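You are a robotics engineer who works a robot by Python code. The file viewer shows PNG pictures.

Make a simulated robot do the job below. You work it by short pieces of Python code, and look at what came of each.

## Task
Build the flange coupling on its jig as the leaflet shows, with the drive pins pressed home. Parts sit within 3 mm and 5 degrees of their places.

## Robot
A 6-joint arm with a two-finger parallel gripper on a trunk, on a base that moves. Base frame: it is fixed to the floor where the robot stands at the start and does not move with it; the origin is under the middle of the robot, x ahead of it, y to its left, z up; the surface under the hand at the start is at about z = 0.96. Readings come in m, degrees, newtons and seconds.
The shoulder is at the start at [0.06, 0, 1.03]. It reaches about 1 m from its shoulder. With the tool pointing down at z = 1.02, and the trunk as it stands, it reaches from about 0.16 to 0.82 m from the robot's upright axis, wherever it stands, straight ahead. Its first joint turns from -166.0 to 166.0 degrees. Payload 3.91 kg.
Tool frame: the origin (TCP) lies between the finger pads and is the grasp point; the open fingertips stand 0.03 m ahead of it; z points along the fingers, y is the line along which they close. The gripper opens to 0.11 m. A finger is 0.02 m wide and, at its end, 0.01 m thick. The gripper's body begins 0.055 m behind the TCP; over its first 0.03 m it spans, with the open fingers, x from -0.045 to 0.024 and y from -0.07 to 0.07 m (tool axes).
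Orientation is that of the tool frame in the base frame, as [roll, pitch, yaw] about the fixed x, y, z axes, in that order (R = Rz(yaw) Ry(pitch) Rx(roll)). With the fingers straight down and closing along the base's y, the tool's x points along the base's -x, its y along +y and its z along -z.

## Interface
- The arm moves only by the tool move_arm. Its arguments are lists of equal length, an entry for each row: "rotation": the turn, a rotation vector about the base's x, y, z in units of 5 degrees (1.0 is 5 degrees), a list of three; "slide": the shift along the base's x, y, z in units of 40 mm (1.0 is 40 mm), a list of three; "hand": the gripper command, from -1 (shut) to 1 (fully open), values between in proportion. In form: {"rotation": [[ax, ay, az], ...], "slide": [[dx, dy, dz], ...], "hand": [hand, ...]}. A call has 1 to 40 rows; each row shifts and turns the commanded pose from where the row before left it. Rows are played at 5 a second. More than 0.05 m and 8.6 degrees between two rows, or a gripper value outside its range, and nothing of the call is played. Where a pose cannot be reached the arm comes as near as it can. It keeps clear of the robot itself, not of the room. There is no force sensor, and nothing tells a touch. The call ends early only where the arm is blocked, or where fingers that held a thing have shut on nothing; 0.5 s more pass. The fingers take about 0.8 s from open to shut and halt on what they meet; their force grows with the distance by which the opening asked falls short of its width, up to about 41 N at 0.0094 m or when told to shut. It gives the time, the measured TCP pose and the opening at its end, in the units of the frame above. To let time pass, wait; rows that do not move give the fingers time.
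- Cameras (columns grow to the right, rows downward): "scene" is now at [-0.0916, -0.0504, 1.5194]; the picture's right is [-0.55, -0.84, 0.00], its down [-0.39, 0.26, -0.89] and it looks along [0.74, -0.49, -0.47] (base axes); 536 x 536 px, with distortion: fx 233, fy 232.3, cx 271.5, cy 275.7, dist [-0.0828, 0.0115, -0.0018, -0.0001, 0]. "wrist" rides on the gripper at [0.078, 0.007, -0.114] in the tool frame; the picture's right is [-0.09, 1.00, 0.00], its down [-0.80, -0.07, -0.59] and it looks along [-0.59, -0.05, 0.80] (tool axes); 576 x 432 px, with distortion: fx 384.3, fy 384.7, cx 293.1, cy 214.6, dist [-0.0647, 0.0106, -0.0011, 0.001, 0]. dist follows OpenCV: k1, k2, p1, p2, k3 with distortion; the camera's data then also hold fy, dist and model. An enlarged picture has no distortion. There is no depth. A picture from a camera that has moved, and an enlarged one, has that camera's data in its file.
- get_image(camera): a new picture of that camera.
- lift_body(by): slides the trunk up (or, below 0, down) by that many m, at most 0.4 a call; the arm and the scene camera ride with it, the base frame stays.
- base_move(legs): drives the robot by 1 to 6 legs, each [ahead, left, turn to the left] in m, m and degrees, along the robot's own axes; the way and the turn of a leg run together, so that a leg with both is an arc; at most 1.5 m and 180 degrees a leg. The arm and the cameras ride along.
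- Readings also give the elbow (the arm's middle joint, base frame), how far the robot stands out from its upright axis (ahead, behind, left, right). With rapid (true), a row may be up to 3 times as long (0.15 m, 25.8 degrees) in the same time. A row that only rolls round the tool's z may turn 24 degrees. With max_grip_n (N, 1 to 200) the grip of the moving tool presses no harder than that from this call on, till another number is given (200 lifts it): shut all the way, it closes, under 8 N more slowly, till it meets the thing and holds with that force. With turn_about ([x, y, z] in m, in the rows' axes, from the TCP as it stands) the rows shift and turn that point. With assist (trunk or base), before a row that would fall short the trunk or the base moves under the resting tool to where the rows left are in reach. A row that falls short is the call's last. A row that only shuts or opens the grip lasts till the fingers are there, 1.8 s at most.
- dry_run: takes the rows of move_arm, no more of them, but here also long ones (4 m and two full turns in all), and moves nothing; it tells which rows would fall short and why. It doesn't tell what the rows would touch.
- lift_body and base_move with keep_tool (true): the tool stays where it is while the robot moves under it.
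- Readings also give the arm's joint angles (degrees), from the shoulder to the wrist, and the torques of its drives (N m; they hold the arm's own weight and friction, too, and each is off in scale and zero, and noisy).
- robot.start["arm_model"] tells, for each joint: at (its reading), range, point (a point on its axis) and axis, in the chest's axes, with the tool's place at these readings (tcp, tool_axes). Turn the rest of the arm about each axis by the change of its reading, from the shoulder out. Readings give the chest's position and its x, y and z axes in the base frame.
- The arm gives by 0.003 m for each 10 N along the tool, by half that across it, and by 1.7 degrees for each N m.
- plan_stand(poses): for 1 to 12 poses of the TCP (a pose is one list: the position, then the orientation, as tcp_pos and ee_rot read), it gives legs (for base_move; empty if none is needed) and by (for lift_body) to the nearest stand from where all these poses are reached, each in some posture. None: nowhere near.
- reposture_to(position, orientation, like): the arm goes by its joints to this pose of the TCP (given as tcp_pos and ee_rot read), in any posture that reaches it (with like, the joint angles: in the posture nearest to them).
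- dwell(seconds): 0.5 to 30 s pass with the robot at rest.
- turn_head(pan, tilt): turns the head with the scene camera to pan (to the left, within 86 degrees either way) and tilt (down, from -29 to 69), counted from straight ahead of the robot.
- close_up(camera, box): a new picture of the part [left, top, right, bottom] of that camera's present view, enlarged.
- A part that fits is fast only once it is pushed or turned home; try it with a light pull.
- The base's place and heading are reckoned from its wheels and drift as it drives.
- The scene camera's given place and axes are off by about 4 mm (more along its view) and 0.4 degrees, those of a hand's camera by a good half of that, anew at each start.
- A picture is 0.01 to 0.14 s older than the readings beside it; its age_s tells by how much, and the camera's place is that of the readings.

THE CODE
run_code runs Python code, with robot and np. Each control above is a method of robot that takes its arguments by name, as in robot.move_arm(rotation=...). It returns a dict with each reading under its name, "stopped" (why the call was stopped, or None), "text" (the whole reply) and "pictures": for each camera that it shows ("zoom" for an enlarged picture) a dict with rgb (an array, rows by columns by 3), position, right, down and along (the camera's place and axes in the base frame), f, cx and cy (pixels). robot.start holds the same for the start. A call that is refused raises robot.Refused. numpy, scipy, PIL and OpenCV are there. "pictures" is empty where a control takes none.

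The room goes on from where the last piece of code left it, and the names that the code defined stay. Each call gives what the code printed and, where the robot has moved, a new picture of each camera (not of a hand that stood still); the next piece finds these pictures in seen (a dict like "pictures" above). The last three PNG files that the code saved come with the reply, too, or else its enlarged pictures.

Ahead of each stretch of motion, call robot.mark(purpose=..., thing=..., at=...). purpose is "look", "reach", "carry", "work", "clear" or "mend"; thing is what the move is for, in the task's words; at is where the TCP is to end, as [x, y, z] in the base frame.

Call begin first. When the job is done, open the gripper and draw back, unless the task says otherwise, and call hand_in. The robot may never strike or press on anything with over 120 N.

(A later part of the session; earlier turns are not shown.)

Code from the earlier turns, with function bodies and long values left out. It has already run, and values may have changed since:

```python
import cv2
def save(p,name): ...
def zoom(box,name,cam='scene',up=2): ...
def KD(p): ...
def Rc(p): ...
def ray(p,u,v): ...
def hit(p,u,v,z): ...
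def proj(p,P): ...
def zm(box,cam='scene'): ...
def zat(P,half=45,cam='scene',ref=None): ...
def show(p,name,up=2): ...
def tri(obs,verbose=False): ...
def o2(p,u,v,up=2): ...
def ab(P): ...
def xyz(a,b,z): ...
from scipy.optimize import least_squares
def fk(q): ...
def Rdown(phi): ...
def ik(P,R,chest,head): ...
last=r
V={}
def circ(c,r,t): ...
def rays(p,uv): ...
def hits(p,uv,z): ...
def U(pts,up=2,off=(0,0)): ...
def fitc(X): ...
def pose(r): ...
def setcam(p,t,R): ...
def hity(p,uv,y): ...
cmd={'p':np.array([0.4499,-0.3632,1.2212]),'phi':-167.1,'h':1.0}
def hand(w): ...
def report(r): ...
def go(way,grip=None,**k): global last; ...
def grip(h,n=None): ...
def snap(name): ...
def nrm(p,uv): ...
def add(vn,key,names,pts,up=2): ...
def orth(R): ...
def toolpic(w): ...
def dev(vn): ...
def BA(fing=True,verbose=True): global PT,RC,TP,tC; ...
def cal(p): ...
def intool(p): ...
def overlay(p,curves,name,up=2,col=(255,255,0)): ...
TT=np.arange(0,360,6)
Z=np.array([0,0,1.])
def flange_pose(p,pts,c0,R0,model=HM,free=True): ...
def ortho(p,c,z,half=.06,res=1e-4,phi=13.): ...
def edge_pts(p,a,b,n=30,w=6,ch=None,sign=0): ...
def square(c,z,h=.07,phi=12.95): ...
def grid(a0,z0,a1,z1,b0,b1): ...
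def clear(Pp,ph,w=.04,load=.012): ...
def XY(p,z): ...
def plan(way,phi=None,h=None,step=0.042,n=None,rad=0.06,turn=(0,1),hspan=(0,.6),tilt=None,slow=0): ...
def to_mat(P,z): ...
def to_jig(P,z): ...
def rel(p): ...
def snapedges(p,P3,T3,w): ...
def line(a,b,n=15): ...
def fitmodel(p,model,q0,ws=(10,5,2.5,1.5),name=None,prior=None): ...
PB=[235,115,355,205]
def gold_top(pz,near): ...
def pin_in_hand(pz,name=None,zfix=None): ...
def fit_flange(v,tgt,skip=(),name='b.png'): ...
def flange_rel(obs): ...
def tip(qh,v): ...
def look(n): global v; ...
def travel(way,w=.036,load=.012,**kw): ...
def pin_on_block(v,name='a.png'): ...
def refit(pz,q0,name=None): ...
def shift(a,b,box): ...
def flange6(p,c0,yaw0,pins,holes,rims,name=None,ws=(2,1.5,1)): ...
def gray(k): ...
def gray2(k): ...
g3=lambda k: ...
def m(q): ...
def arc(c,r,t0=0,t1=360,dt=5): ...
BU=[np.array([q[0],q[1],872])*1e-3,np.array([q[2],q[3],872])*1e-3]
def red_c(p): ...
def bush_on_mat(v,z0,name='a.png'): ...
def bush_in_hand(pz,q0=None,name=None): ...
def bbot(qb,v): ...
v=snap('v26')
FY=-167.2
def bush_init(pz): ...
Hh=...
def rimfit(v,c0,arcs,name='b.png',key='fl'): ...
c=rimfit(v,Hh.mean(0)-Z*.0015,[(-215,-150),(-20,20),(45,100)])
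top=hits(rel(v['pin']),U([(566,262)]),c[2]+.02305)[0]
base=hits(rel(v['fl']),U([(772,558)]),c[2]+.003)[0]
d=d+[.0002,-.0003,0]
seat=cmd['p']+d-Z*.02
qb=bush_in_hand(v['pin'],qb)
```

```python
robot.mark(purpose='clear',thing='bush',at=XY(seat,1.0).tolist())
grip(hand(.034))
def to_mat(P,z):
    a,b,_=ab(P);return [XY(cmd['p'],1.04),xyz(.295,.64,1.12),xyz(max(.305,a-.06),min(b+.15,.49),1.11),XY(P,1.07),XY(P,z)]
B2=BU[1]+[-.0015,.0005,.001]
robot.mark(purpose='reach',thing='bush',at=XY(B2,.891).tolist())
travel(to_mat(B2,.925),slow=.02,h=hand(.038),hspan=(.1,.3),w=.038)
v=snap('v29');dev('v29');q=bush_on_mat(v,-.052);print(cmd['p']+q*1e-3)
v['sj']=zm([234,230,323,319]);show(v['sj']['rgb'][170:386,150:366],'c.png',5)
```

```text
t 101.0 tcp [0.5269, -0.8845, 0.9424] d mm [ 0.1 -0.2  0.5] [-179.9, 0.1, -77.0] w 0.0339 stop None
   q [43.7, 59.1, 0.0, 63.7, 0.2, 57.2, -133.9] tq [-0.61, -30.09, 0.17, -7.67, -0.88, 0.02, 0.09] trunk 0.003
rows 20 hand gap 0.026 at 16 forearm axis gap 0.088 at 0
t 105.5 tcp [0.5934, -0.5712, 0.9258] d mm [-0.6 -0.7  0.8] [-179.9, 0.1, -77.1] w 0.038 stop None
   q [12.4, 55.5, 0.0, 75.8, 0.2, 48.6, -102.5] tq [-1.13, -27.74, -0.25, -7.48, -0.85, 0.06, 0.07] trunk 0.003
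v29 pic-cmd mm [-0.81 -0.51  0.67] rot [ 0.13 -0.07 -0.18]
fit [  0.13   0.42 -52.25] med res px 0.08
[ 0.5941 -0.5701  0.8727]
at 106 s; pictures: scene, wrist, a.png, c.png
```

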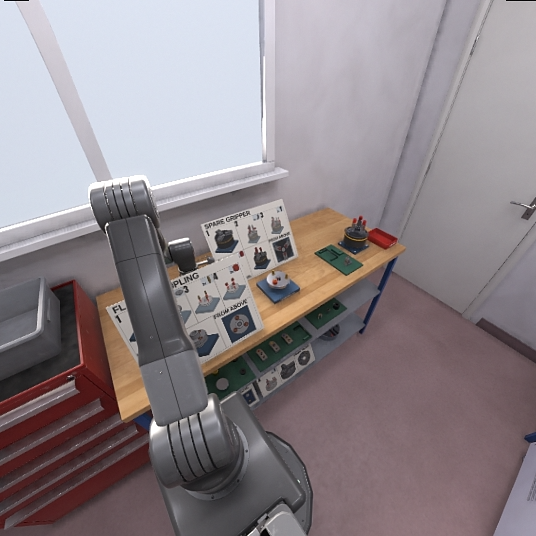

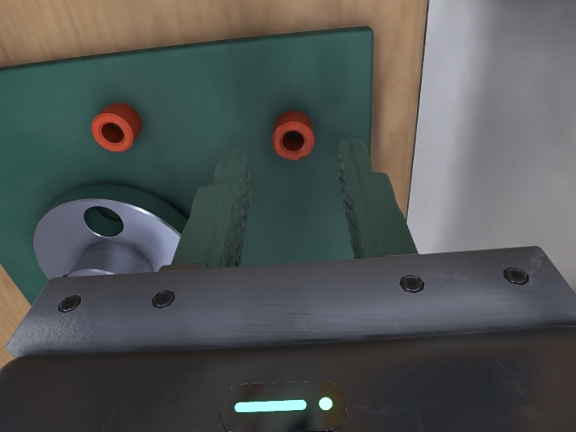

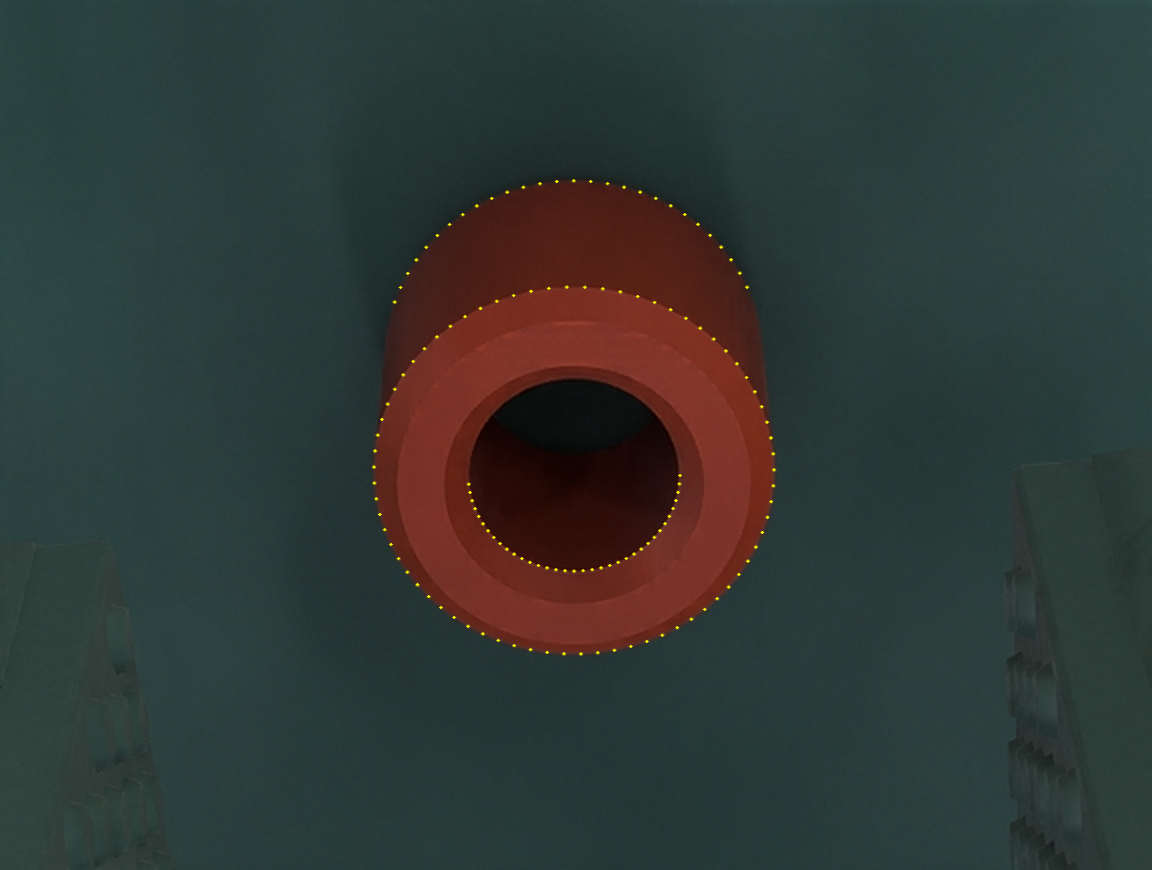

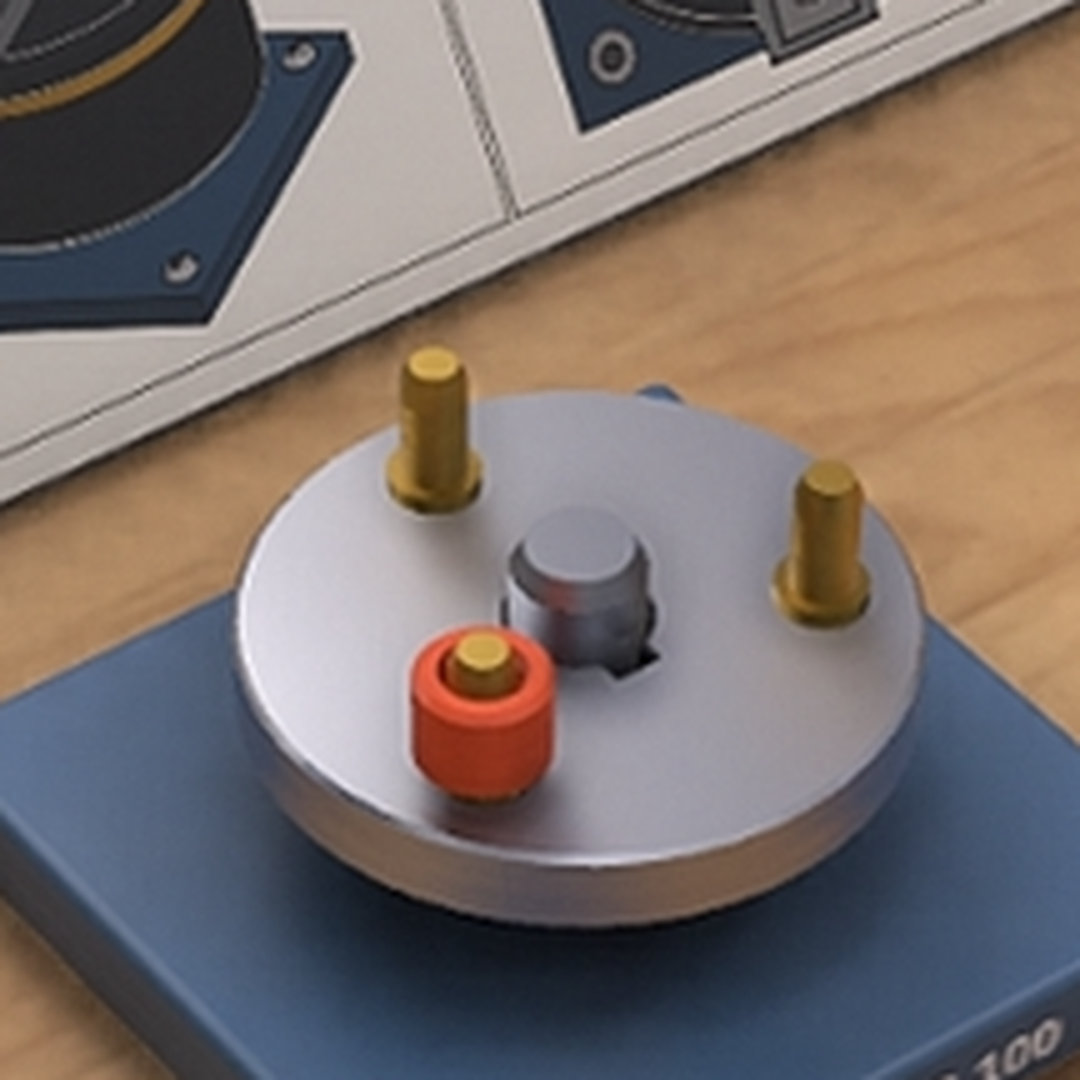

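```python
v['b3']=zm([57,82,177,172],'wrist');p=rel(v['b3']);c=hits(p,[red_c(p)],-.0523)[0]*1e3
q3=fitmodel(p,lambda q:[arc(q*1e-3-Z*.0012,.01),arc(q*1e-3-Z*.0148,.01,-200,-60),arc(q*1e-3-Z*.0013,.0053,-40,140)],c,ws=(6,3,1.5));B3=cmd['p']+q3*1e-3;print(B3,BU[2])
v['up']=zm([20,170,200,305],'wrist')
go([cmd['p']+q*1e-3+[0,0,.0185]],step=.014);grip(-1,20)
v=snap('v30');dev('v30');v['pin']=zm(PB,'wrist');qb=bush_in_hand(v['pin'],bush_init(v['pin']),name='a.png')
assert .017<last['grip_width']<.021 and abs(qb[0])<2.5 and abs(qb[3])<2
FC=np.array([0.5509,-0.9096,0.9079]);HO=circ(FC,.035,FY+np.array([180,60,-60]))
t=HO[1]+Z*.023-bbot(qb,v)
robot.mark(purpose='carry',thing='bush',at=(t-Z*.02).tolist())
travel(to_jig(t,t[2]+.012),w=.02,slow=.02)
look('v31');qb=bush_in_hand(v['pin'],qb,'a.png');c=rimfit(v,FC-cmd['p'],[(-195,-110),(-90,20)]);print(cmd['p']+c)
```

```text
fit [ 86.31   7.63 -52.28] med res px 0.06
[ 0.6803 -0.5629  0.8727] [ 0.6818 -0.5638  0.872 ]
t 106.9 tcp [0.5925, -0.5704, 0.8926] d mm [-1.6 -0.3  1.4] [-179.9, 0.1, -77.1] w 0.038 stop None
   q [12.4, 58.9, 0.0, 75.7, 0.2, 45.3, -102.6] tq [-1.09, -28.25, -0.13, -6.32, -0.79, -0.09, 0.11] trunk 0.003
t 108.6 tcp [0.5928, -0.5704, 0.8931] d mm [-1.3 -0.3  1.9] [-180.0, 0.1, -77.1] w 0.019 stop None
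   q [12.4, 58.9, 0.0, 75.6, 0.2, 45.5, -102.5] tq [-1.05, -28.08, 0.2, -6.34, -0.58, 0.07, -0.08] trunk 0.003
v30 pic-cmd mm [-0.75  0.43  1.59] rot [ 0.17  0.05 -0.11]
fit [-0.6  -0.01 19.23  0.25] med res px 0.1
rows 21 hand gap 0.027 at 5 forearm axis gap 0.071 at 0
t 113.1 tcp [0.5421, -0.9447, 0.9772] d mm [ 1.4 -1.  -0.9] [-180.0, 0.1, -77.1] w 0.019 stop None
   q [47.4, 61.7, 0.0, 51.3, 0.1, 67.0, -137.5] tq [-0.55, -30.96, 0.13, -8.6, -0.99, 0.01, -0.03] trunk 0.003
v31 pic-cmd mm [ 0.54 -0.8  -0.51] rot [ 0.18 -0.1  -0.11]
fit [-0.63 -0.01 19.34  0.17] med res px 0.1
fit [  9.4   33.69 -69.19] med res px 0.11
[ 0.5501 -0.91    0.9089]
at 113 s; pictures: scene, wrist, c.png, a.png, b.png
```

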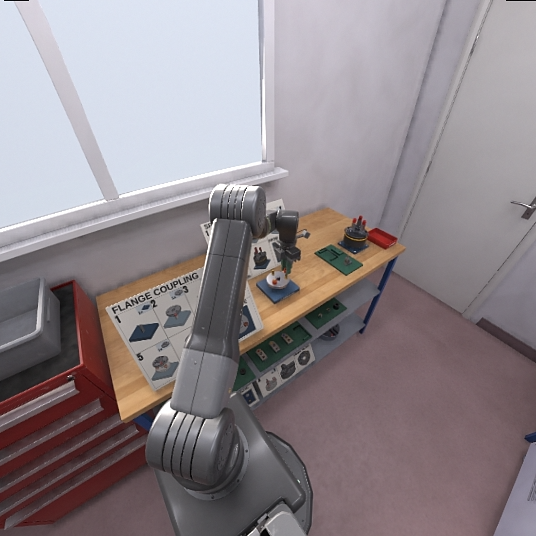

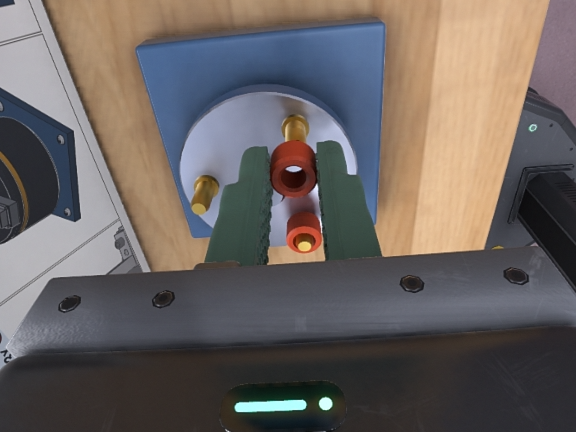

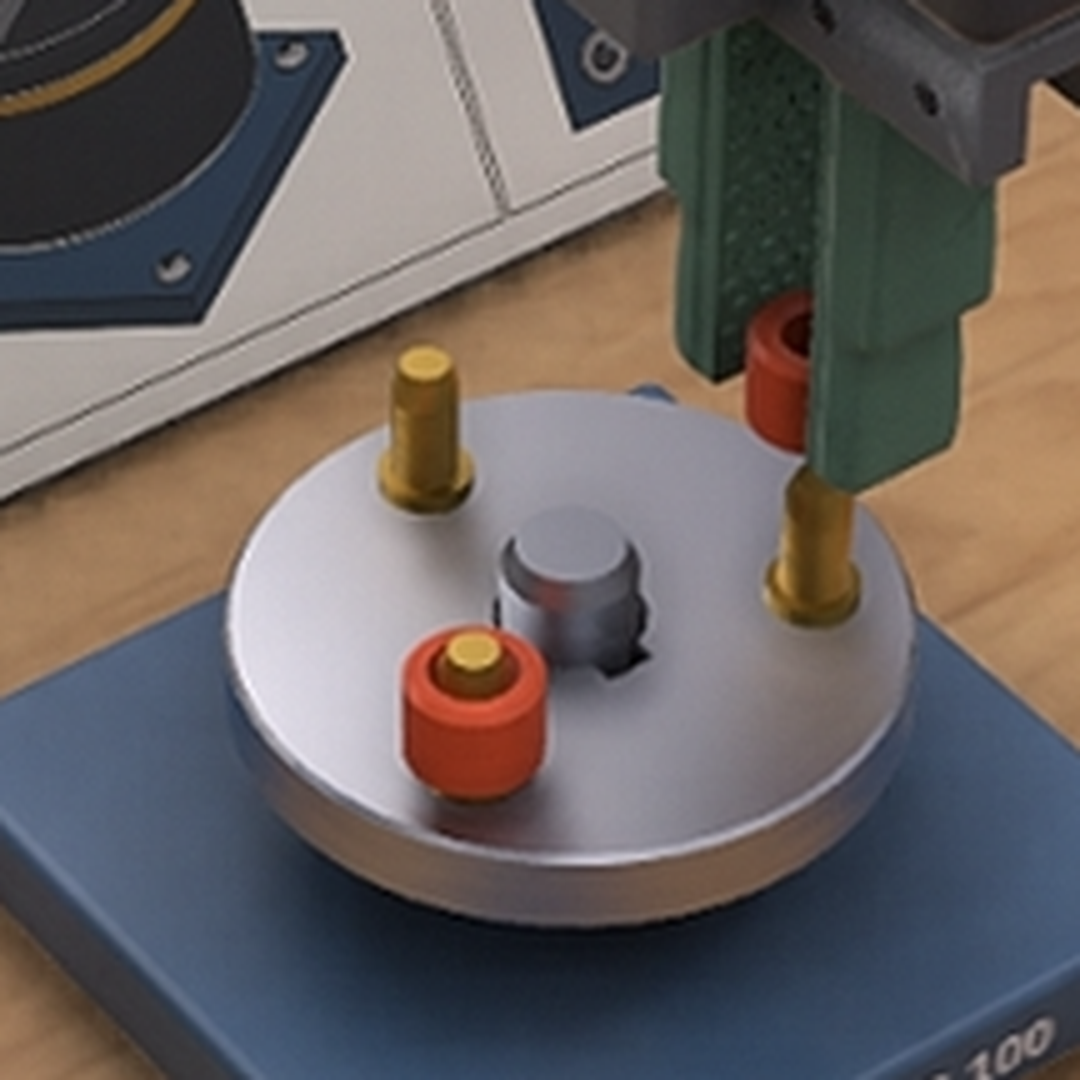

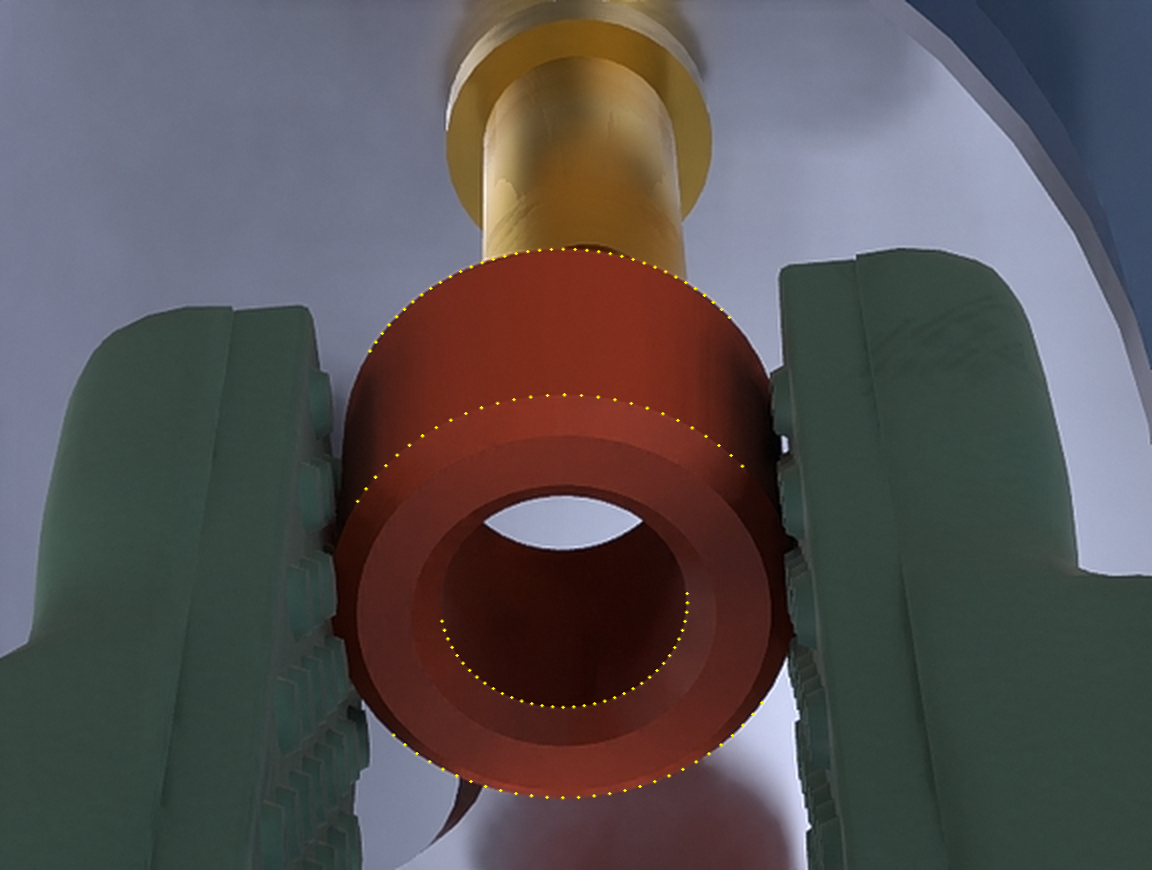

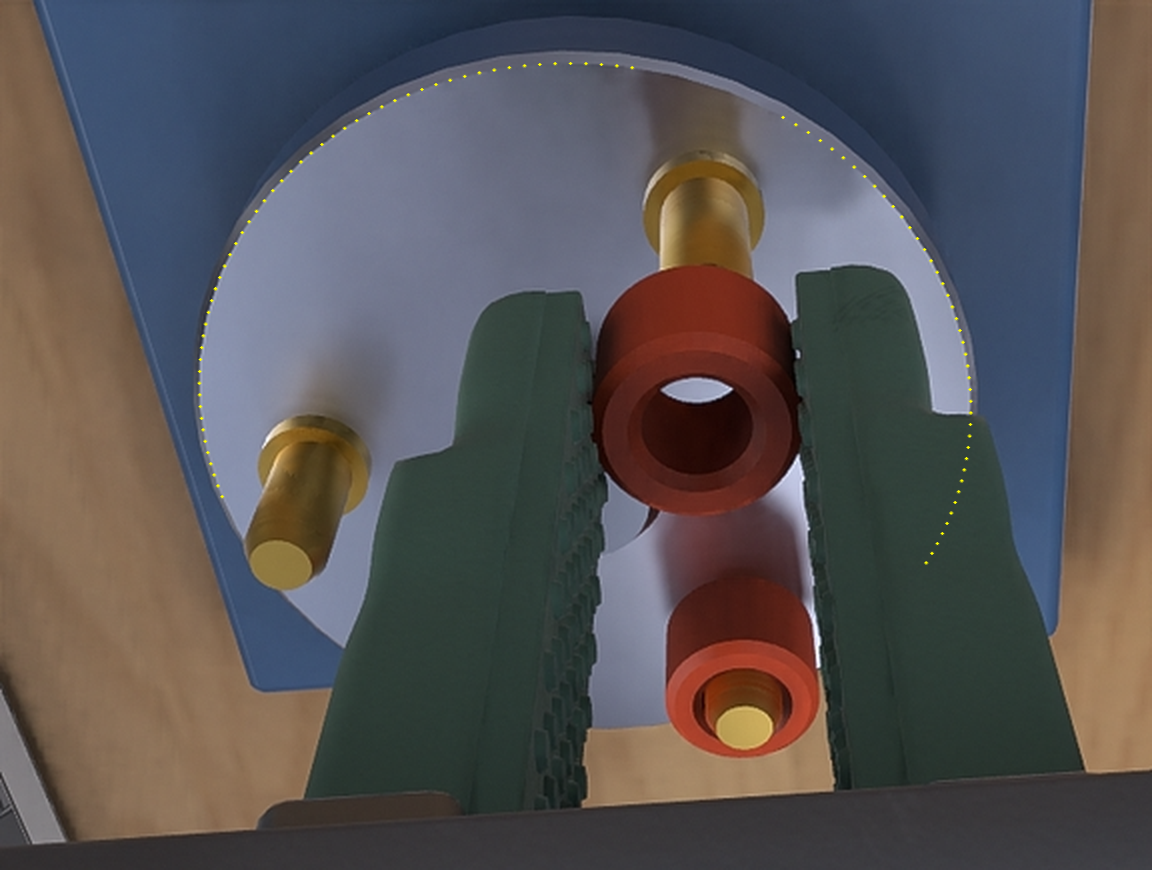

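```python
base=hits(rel(v['pin']),U([(579,144)]),c[2]+.003)[0];top=hits(rel(v['pin']),U([(585,310)]),c[2]+.02305)[0];print(base*1e3,top*1e3)
d=(top+base+Z*.02)/2-bbot(qb,v);print(d*1e3);assert np.linalg.norm(d[:2])<.003
d[:2]*=.75;seat=cmd['p']+d-Z*.02
go([cmd['p']+d+Z*.005,seat-Z*.002],step=.005,rad=.004)
look('v32');qb=bush_in_hand(v['pin'],qb)
```

```text
[ -0.892   -0.0529 -66.1901] [ -1.0261  -0.4825 -46.1401]
[ -0.9036  -0.9428 -10.8251]
t 115.2 tcp [0.5394, -0.9449, 0.9461] d mm [-0.6 -0.5  0.8] [-179.9, 0.2, -77.1] w 0.019 stop None
   q [47.6, 64.1, 0.0, 51.8, 0.2, 64.1, -137.7] tq [-0.13, -31.63, 0.32, -9.28, -1.27, -0.08, 0.0] trunk 0.003
v32 pic-cmd mm [-0.09 -0.39  1.04] rot [ 0.33  0.02 -0.14]
fit [-0.65 -0.01 19.39  0.22] med res px 0.1
at 115 s; pictures: scene, wrist, a.png, b.png, c.png
```

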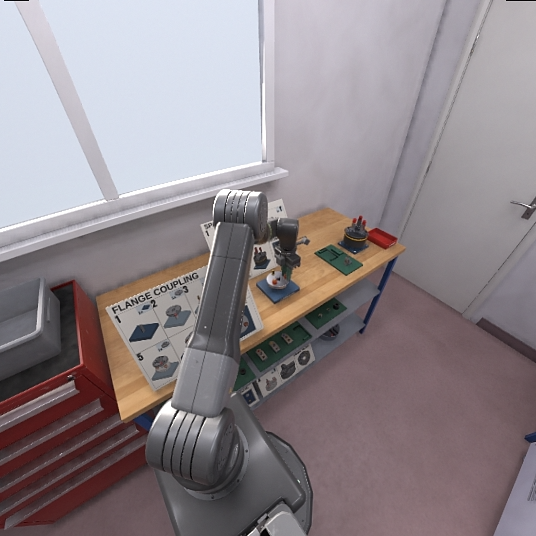

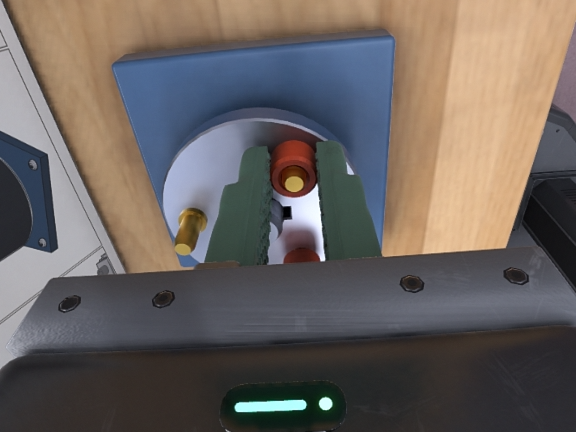

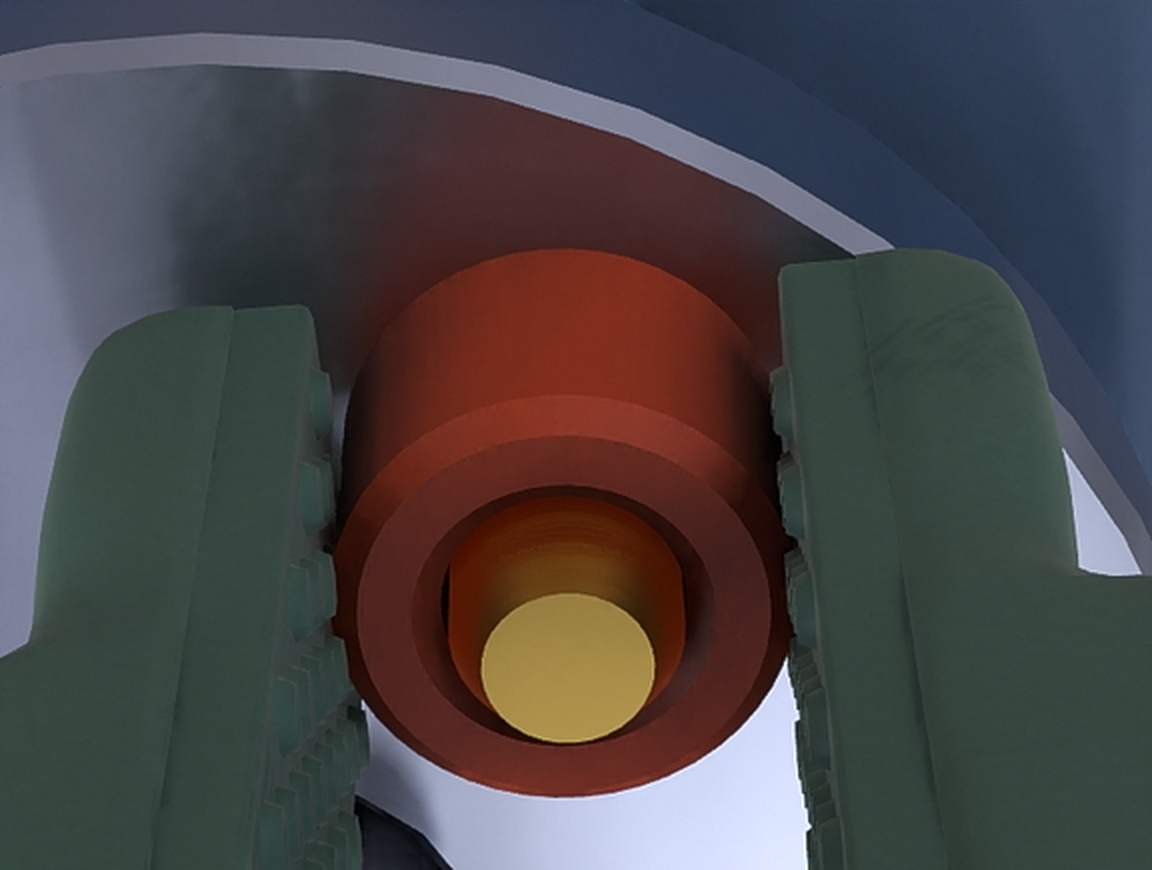

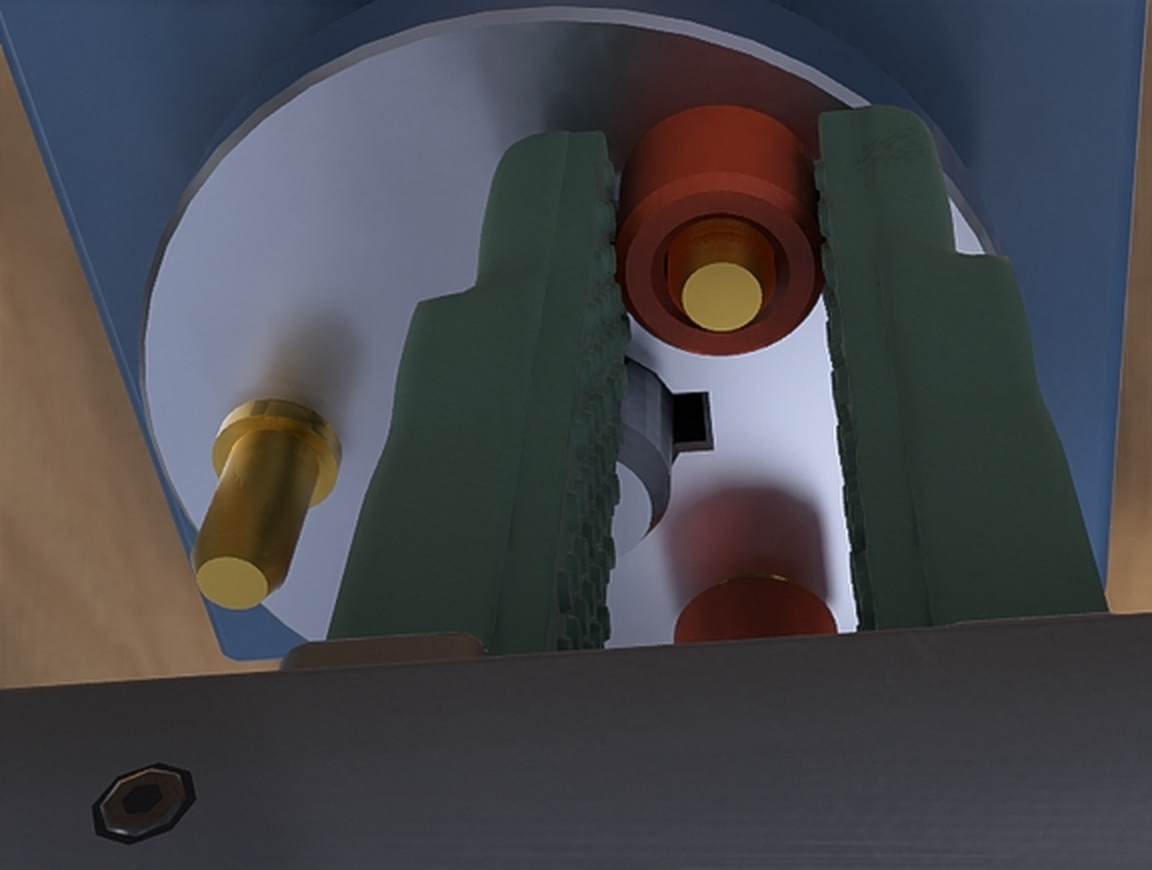

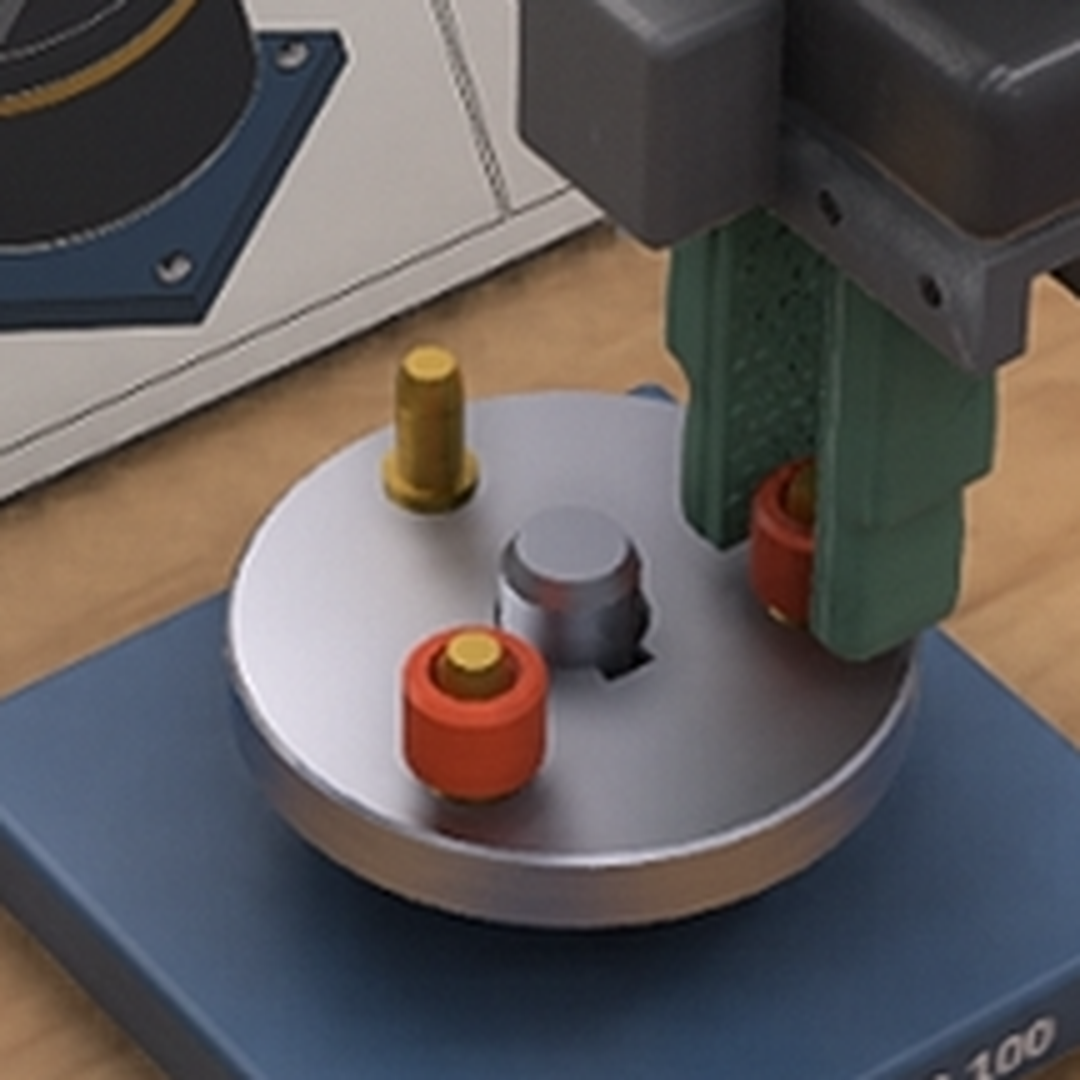

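```python
best=[]
for f in(-130,-140,-150,-160):
    for tn in((.1,.7),(.08,.5)):
        rows,Pp,ph,h=plan(to_mat(B3,.891),phi=f,turn=tn,slow=.02);print(f,tn,end=' ');best.append((clear(Pp,ph,w=.038)[0],f,tn))
```

```text
-130 (0.1, 0.7) rows 22 hand gap 0.037 at 19 forearm axis gap 0.098 at 22
-130 (0.08, 0.5) rows 22 hand gap 0.037 at 19 forearm axis gap 0.098 at 22
-140 (0.1, 0.7) rows 22 hand gap 0.035 at 19 forearm axis gap 0.098 at 22
-140 (0.08, 0.5) rows 22 hand gap 0.035 at 20 forearm axis gap 0.098 at 22
-150 (0.1, 0.7) rows 22 hand gap 0.035 at 20 forearm axis gap 0.098 at 22
-150 (0.08, 0.5) rows 24 hand gap 0.035 at 22 forearm axis gap 0.098 at 24
-160 (0.1, 0.7) rows 22 hand gap 0.037 at 22 forearm axis gap 0.098 at 22
-160 (0.08, 0.5) rows 25 hand gap 0.037 at 25 forearm axis gap 0.098 at 25
at 115 s; pictures: none, as the robot has not moved
```

```python
robot.mark(purpose='clear',thing='bush',at=XY(seat,1.0).tolist())
grip(hand(.034))
robot.mark(purpose='reach',thing='bush',at=XY(B3,.891).tolist())
travel(to_mat(B3,.925),slow=.02,phi=-140,turn=(.1,.75),w=.034,tilt=(-.15,0))
v=snap('v33');dev('v33');q=bush_on_mat(v,-.052);print(cmd['p']+q*1e-3)
v['sj']=zm([234,230,323,319]);show(v['sj']['rgb'][170:386,150:366],'c.png',5)
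```

```text
t 116.1 tcp [0.5393, -0.9447, 0.9458] d mm [-0.7 -0.3  0.5] [-180.0, 0.2, -77.1] w 0.0341 stop None
   q [47.6, 64.1, 0.0, 51.8, 0.2, 64.2, -137.7] tq [-0.52, -32.68, -0.18, -7.32, -1.06, -0.07, -0.06] trunk 0.003
rows 21 hand gap 0.035 at 20 forearm axis gap 0.118 at 21
t 120.7 tcp [0.6814, -0.5642, 0.9261] d mm [ 1.1 -1.3  1.1] [-179.9, -0.3, -140.0] w 0.0341 stop None
   q [11.7, 64.1, 0.0, 56.0, -0.3, 59.9, -38.5] tq [-1.22, -32.02, 0.27, -7.34, -0.94, -0.09, 0.04] trunk 0.003
v33 pic-cmd mm [ 1.72 -2.22  0.78] rot [-0.36  0.04 -0.15]
fit [ -0.78   0.68 -52.42] med res px 0.51
[ 0.6795 -0.5622  0.8726]
at 121 s; pictures: scene, wrist, a.png, c.png
```

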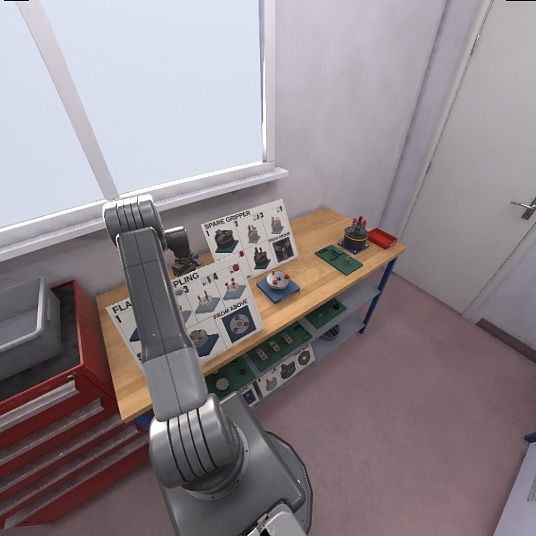

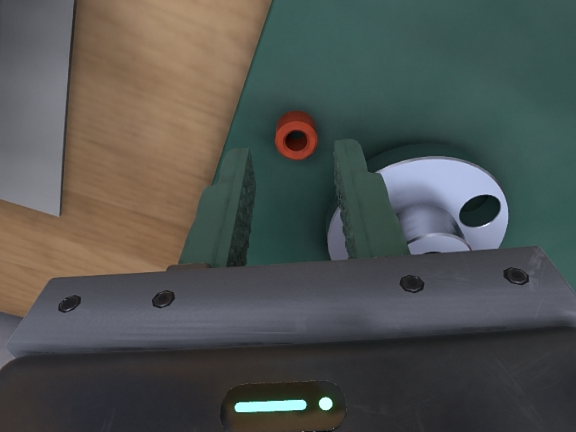

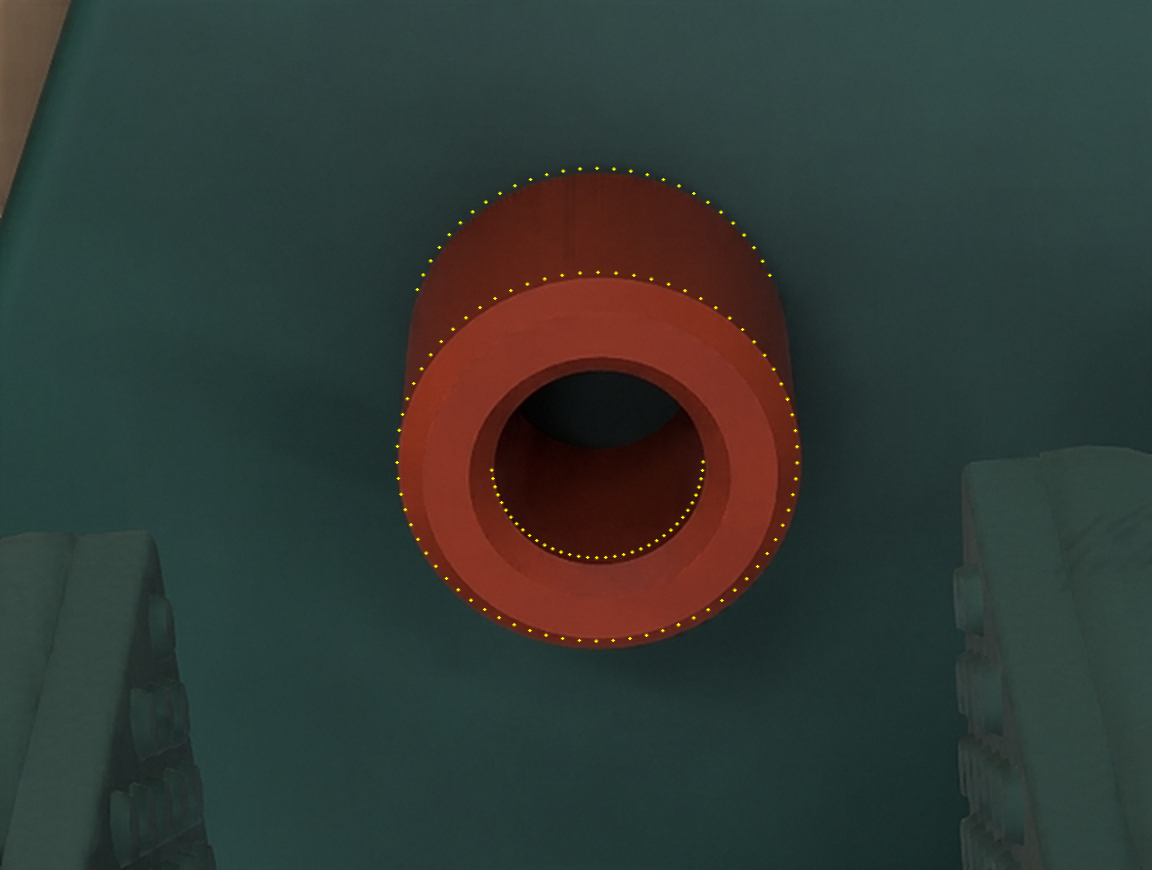

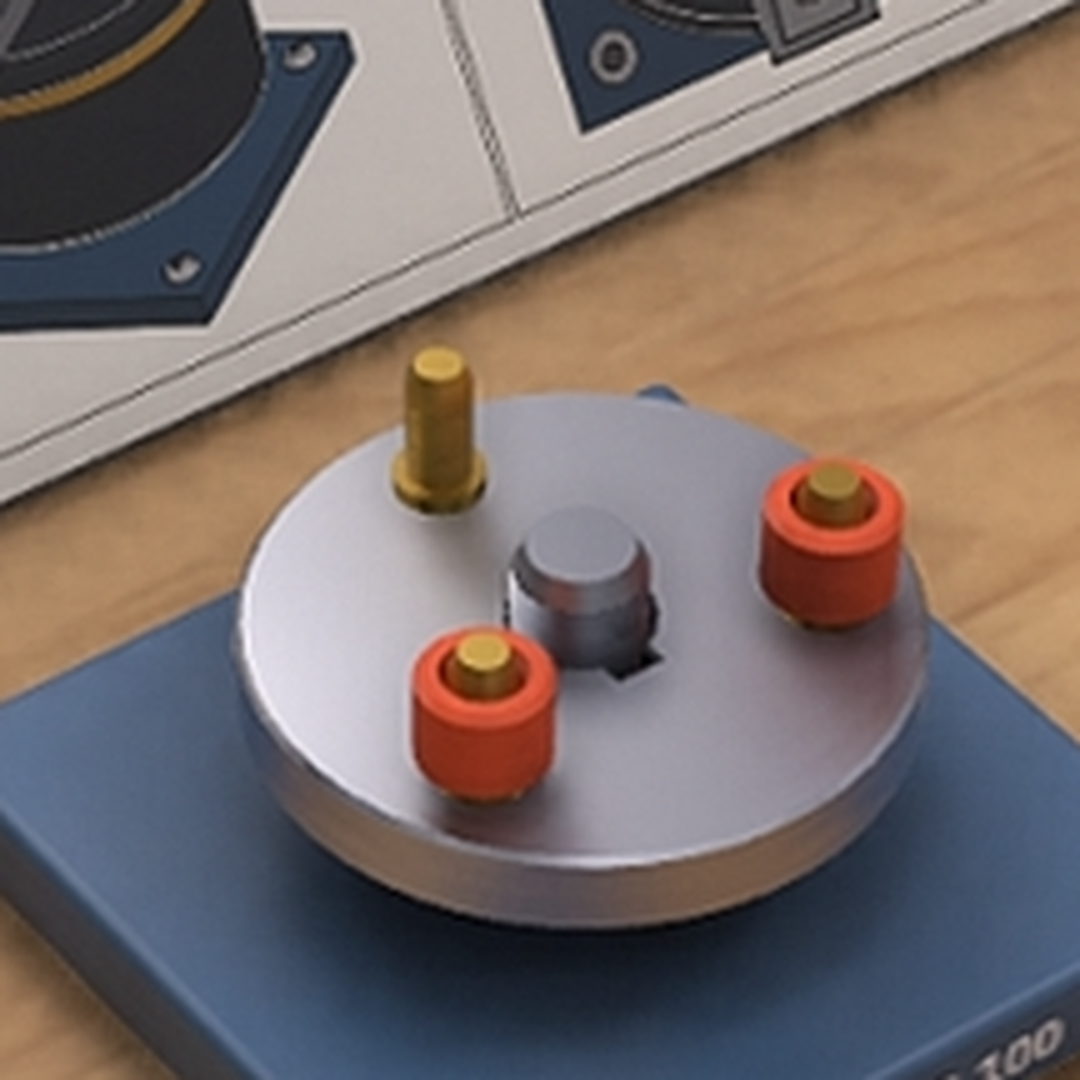

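```python
go([cmd['p']+q*1e-3+[.0002,0,.018]],step=.014);grip(-1,20)
v=snap('v34');dev('v34');v['pin']=zm(PB,'wrist');qb=bush_in_hand(v['pin'],bush_init(v['pin']),name='a.png')
assert .017<last['grip_width']<.021 and abs(qb[0])<2.5 and abs(qb[3])<2
t=HO[0]+Z*.023-bbot(qb,v)+[-.0008,0,0]
robot.mark(purpose='carry',thing='bush',at=(t-Z*.02).tolist())
travel(to_jig(t,t[2]+.012),w=.02,slow=.02)
look('v35');qb=bush_in_hand(v['pin'],qb,'a.png');c=rimfit(v,FC-cmd['p'],[(-80,0),(85,160)]);print(cmd['p']+c)
```

```text
t 122.0 tcp [0.6782, -0.5612, 0.8922] d mm [-1.5  1.   1.6] [-179.9, -0.3, -140.0] w 0.0341 stop None
   q [11.6, 66.8, 0.0, 56.5, -0.3, 56.7, -38.3] tq [-0.65, -32.61, 0.42, -7.47, -0.77, 0.01, 0.02] trunk 0.003
t 123.1 tcp [0.68, -0.5622, 0.8931] d mm [0.3 0.  2.5] [179.9, -0.4, -140.1] w 0.0192 stop None
   q [11.6, 66.9, 0.0, 56.2, -0.2, 57.1, -38.4] tq [-0.86, -31.65, 0.21, -7.92, -0.81, 0.17, -0.05] trunk 0.003
v34 pic-cmd mm [-0.04 -0.82  2.82] rot [-0.24  0.28 -0.2 ]
fit [-0.35 -0.01 17.98 -0.35] med res px 0.1
rows 20 hand gap 0.036 at 0 forearm axis gap 0.098 at 0
t 127.7 tcp [0.5813, -0.9022, 0.9764] d mm [-2.7 -0.2 -0.5] [-179.8, -0.2, -140.1] w 0.0192 stop None
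   q [42.5, 62.5, 0.0, 49.8, -0.2, 67.6, -69.3] tq [-0.98, -31.75, 0.32, -8.47, -1.08, 0.01, 0.15] trunk 0.003
v35 pic-cmd mm [-2.12 -0.22  0.36] rot [-0.18  0.11 -0.11]
fit [-0.42 -0.02 18.08 -0.39] med res px 0.1
fit [-32.99  -8.35 -71.38] med res px 0.77
[ 0.5511 -0.9103  0.9055]
at 128 s; pictures: scene, wrist, c.png, a.png, b.png
```

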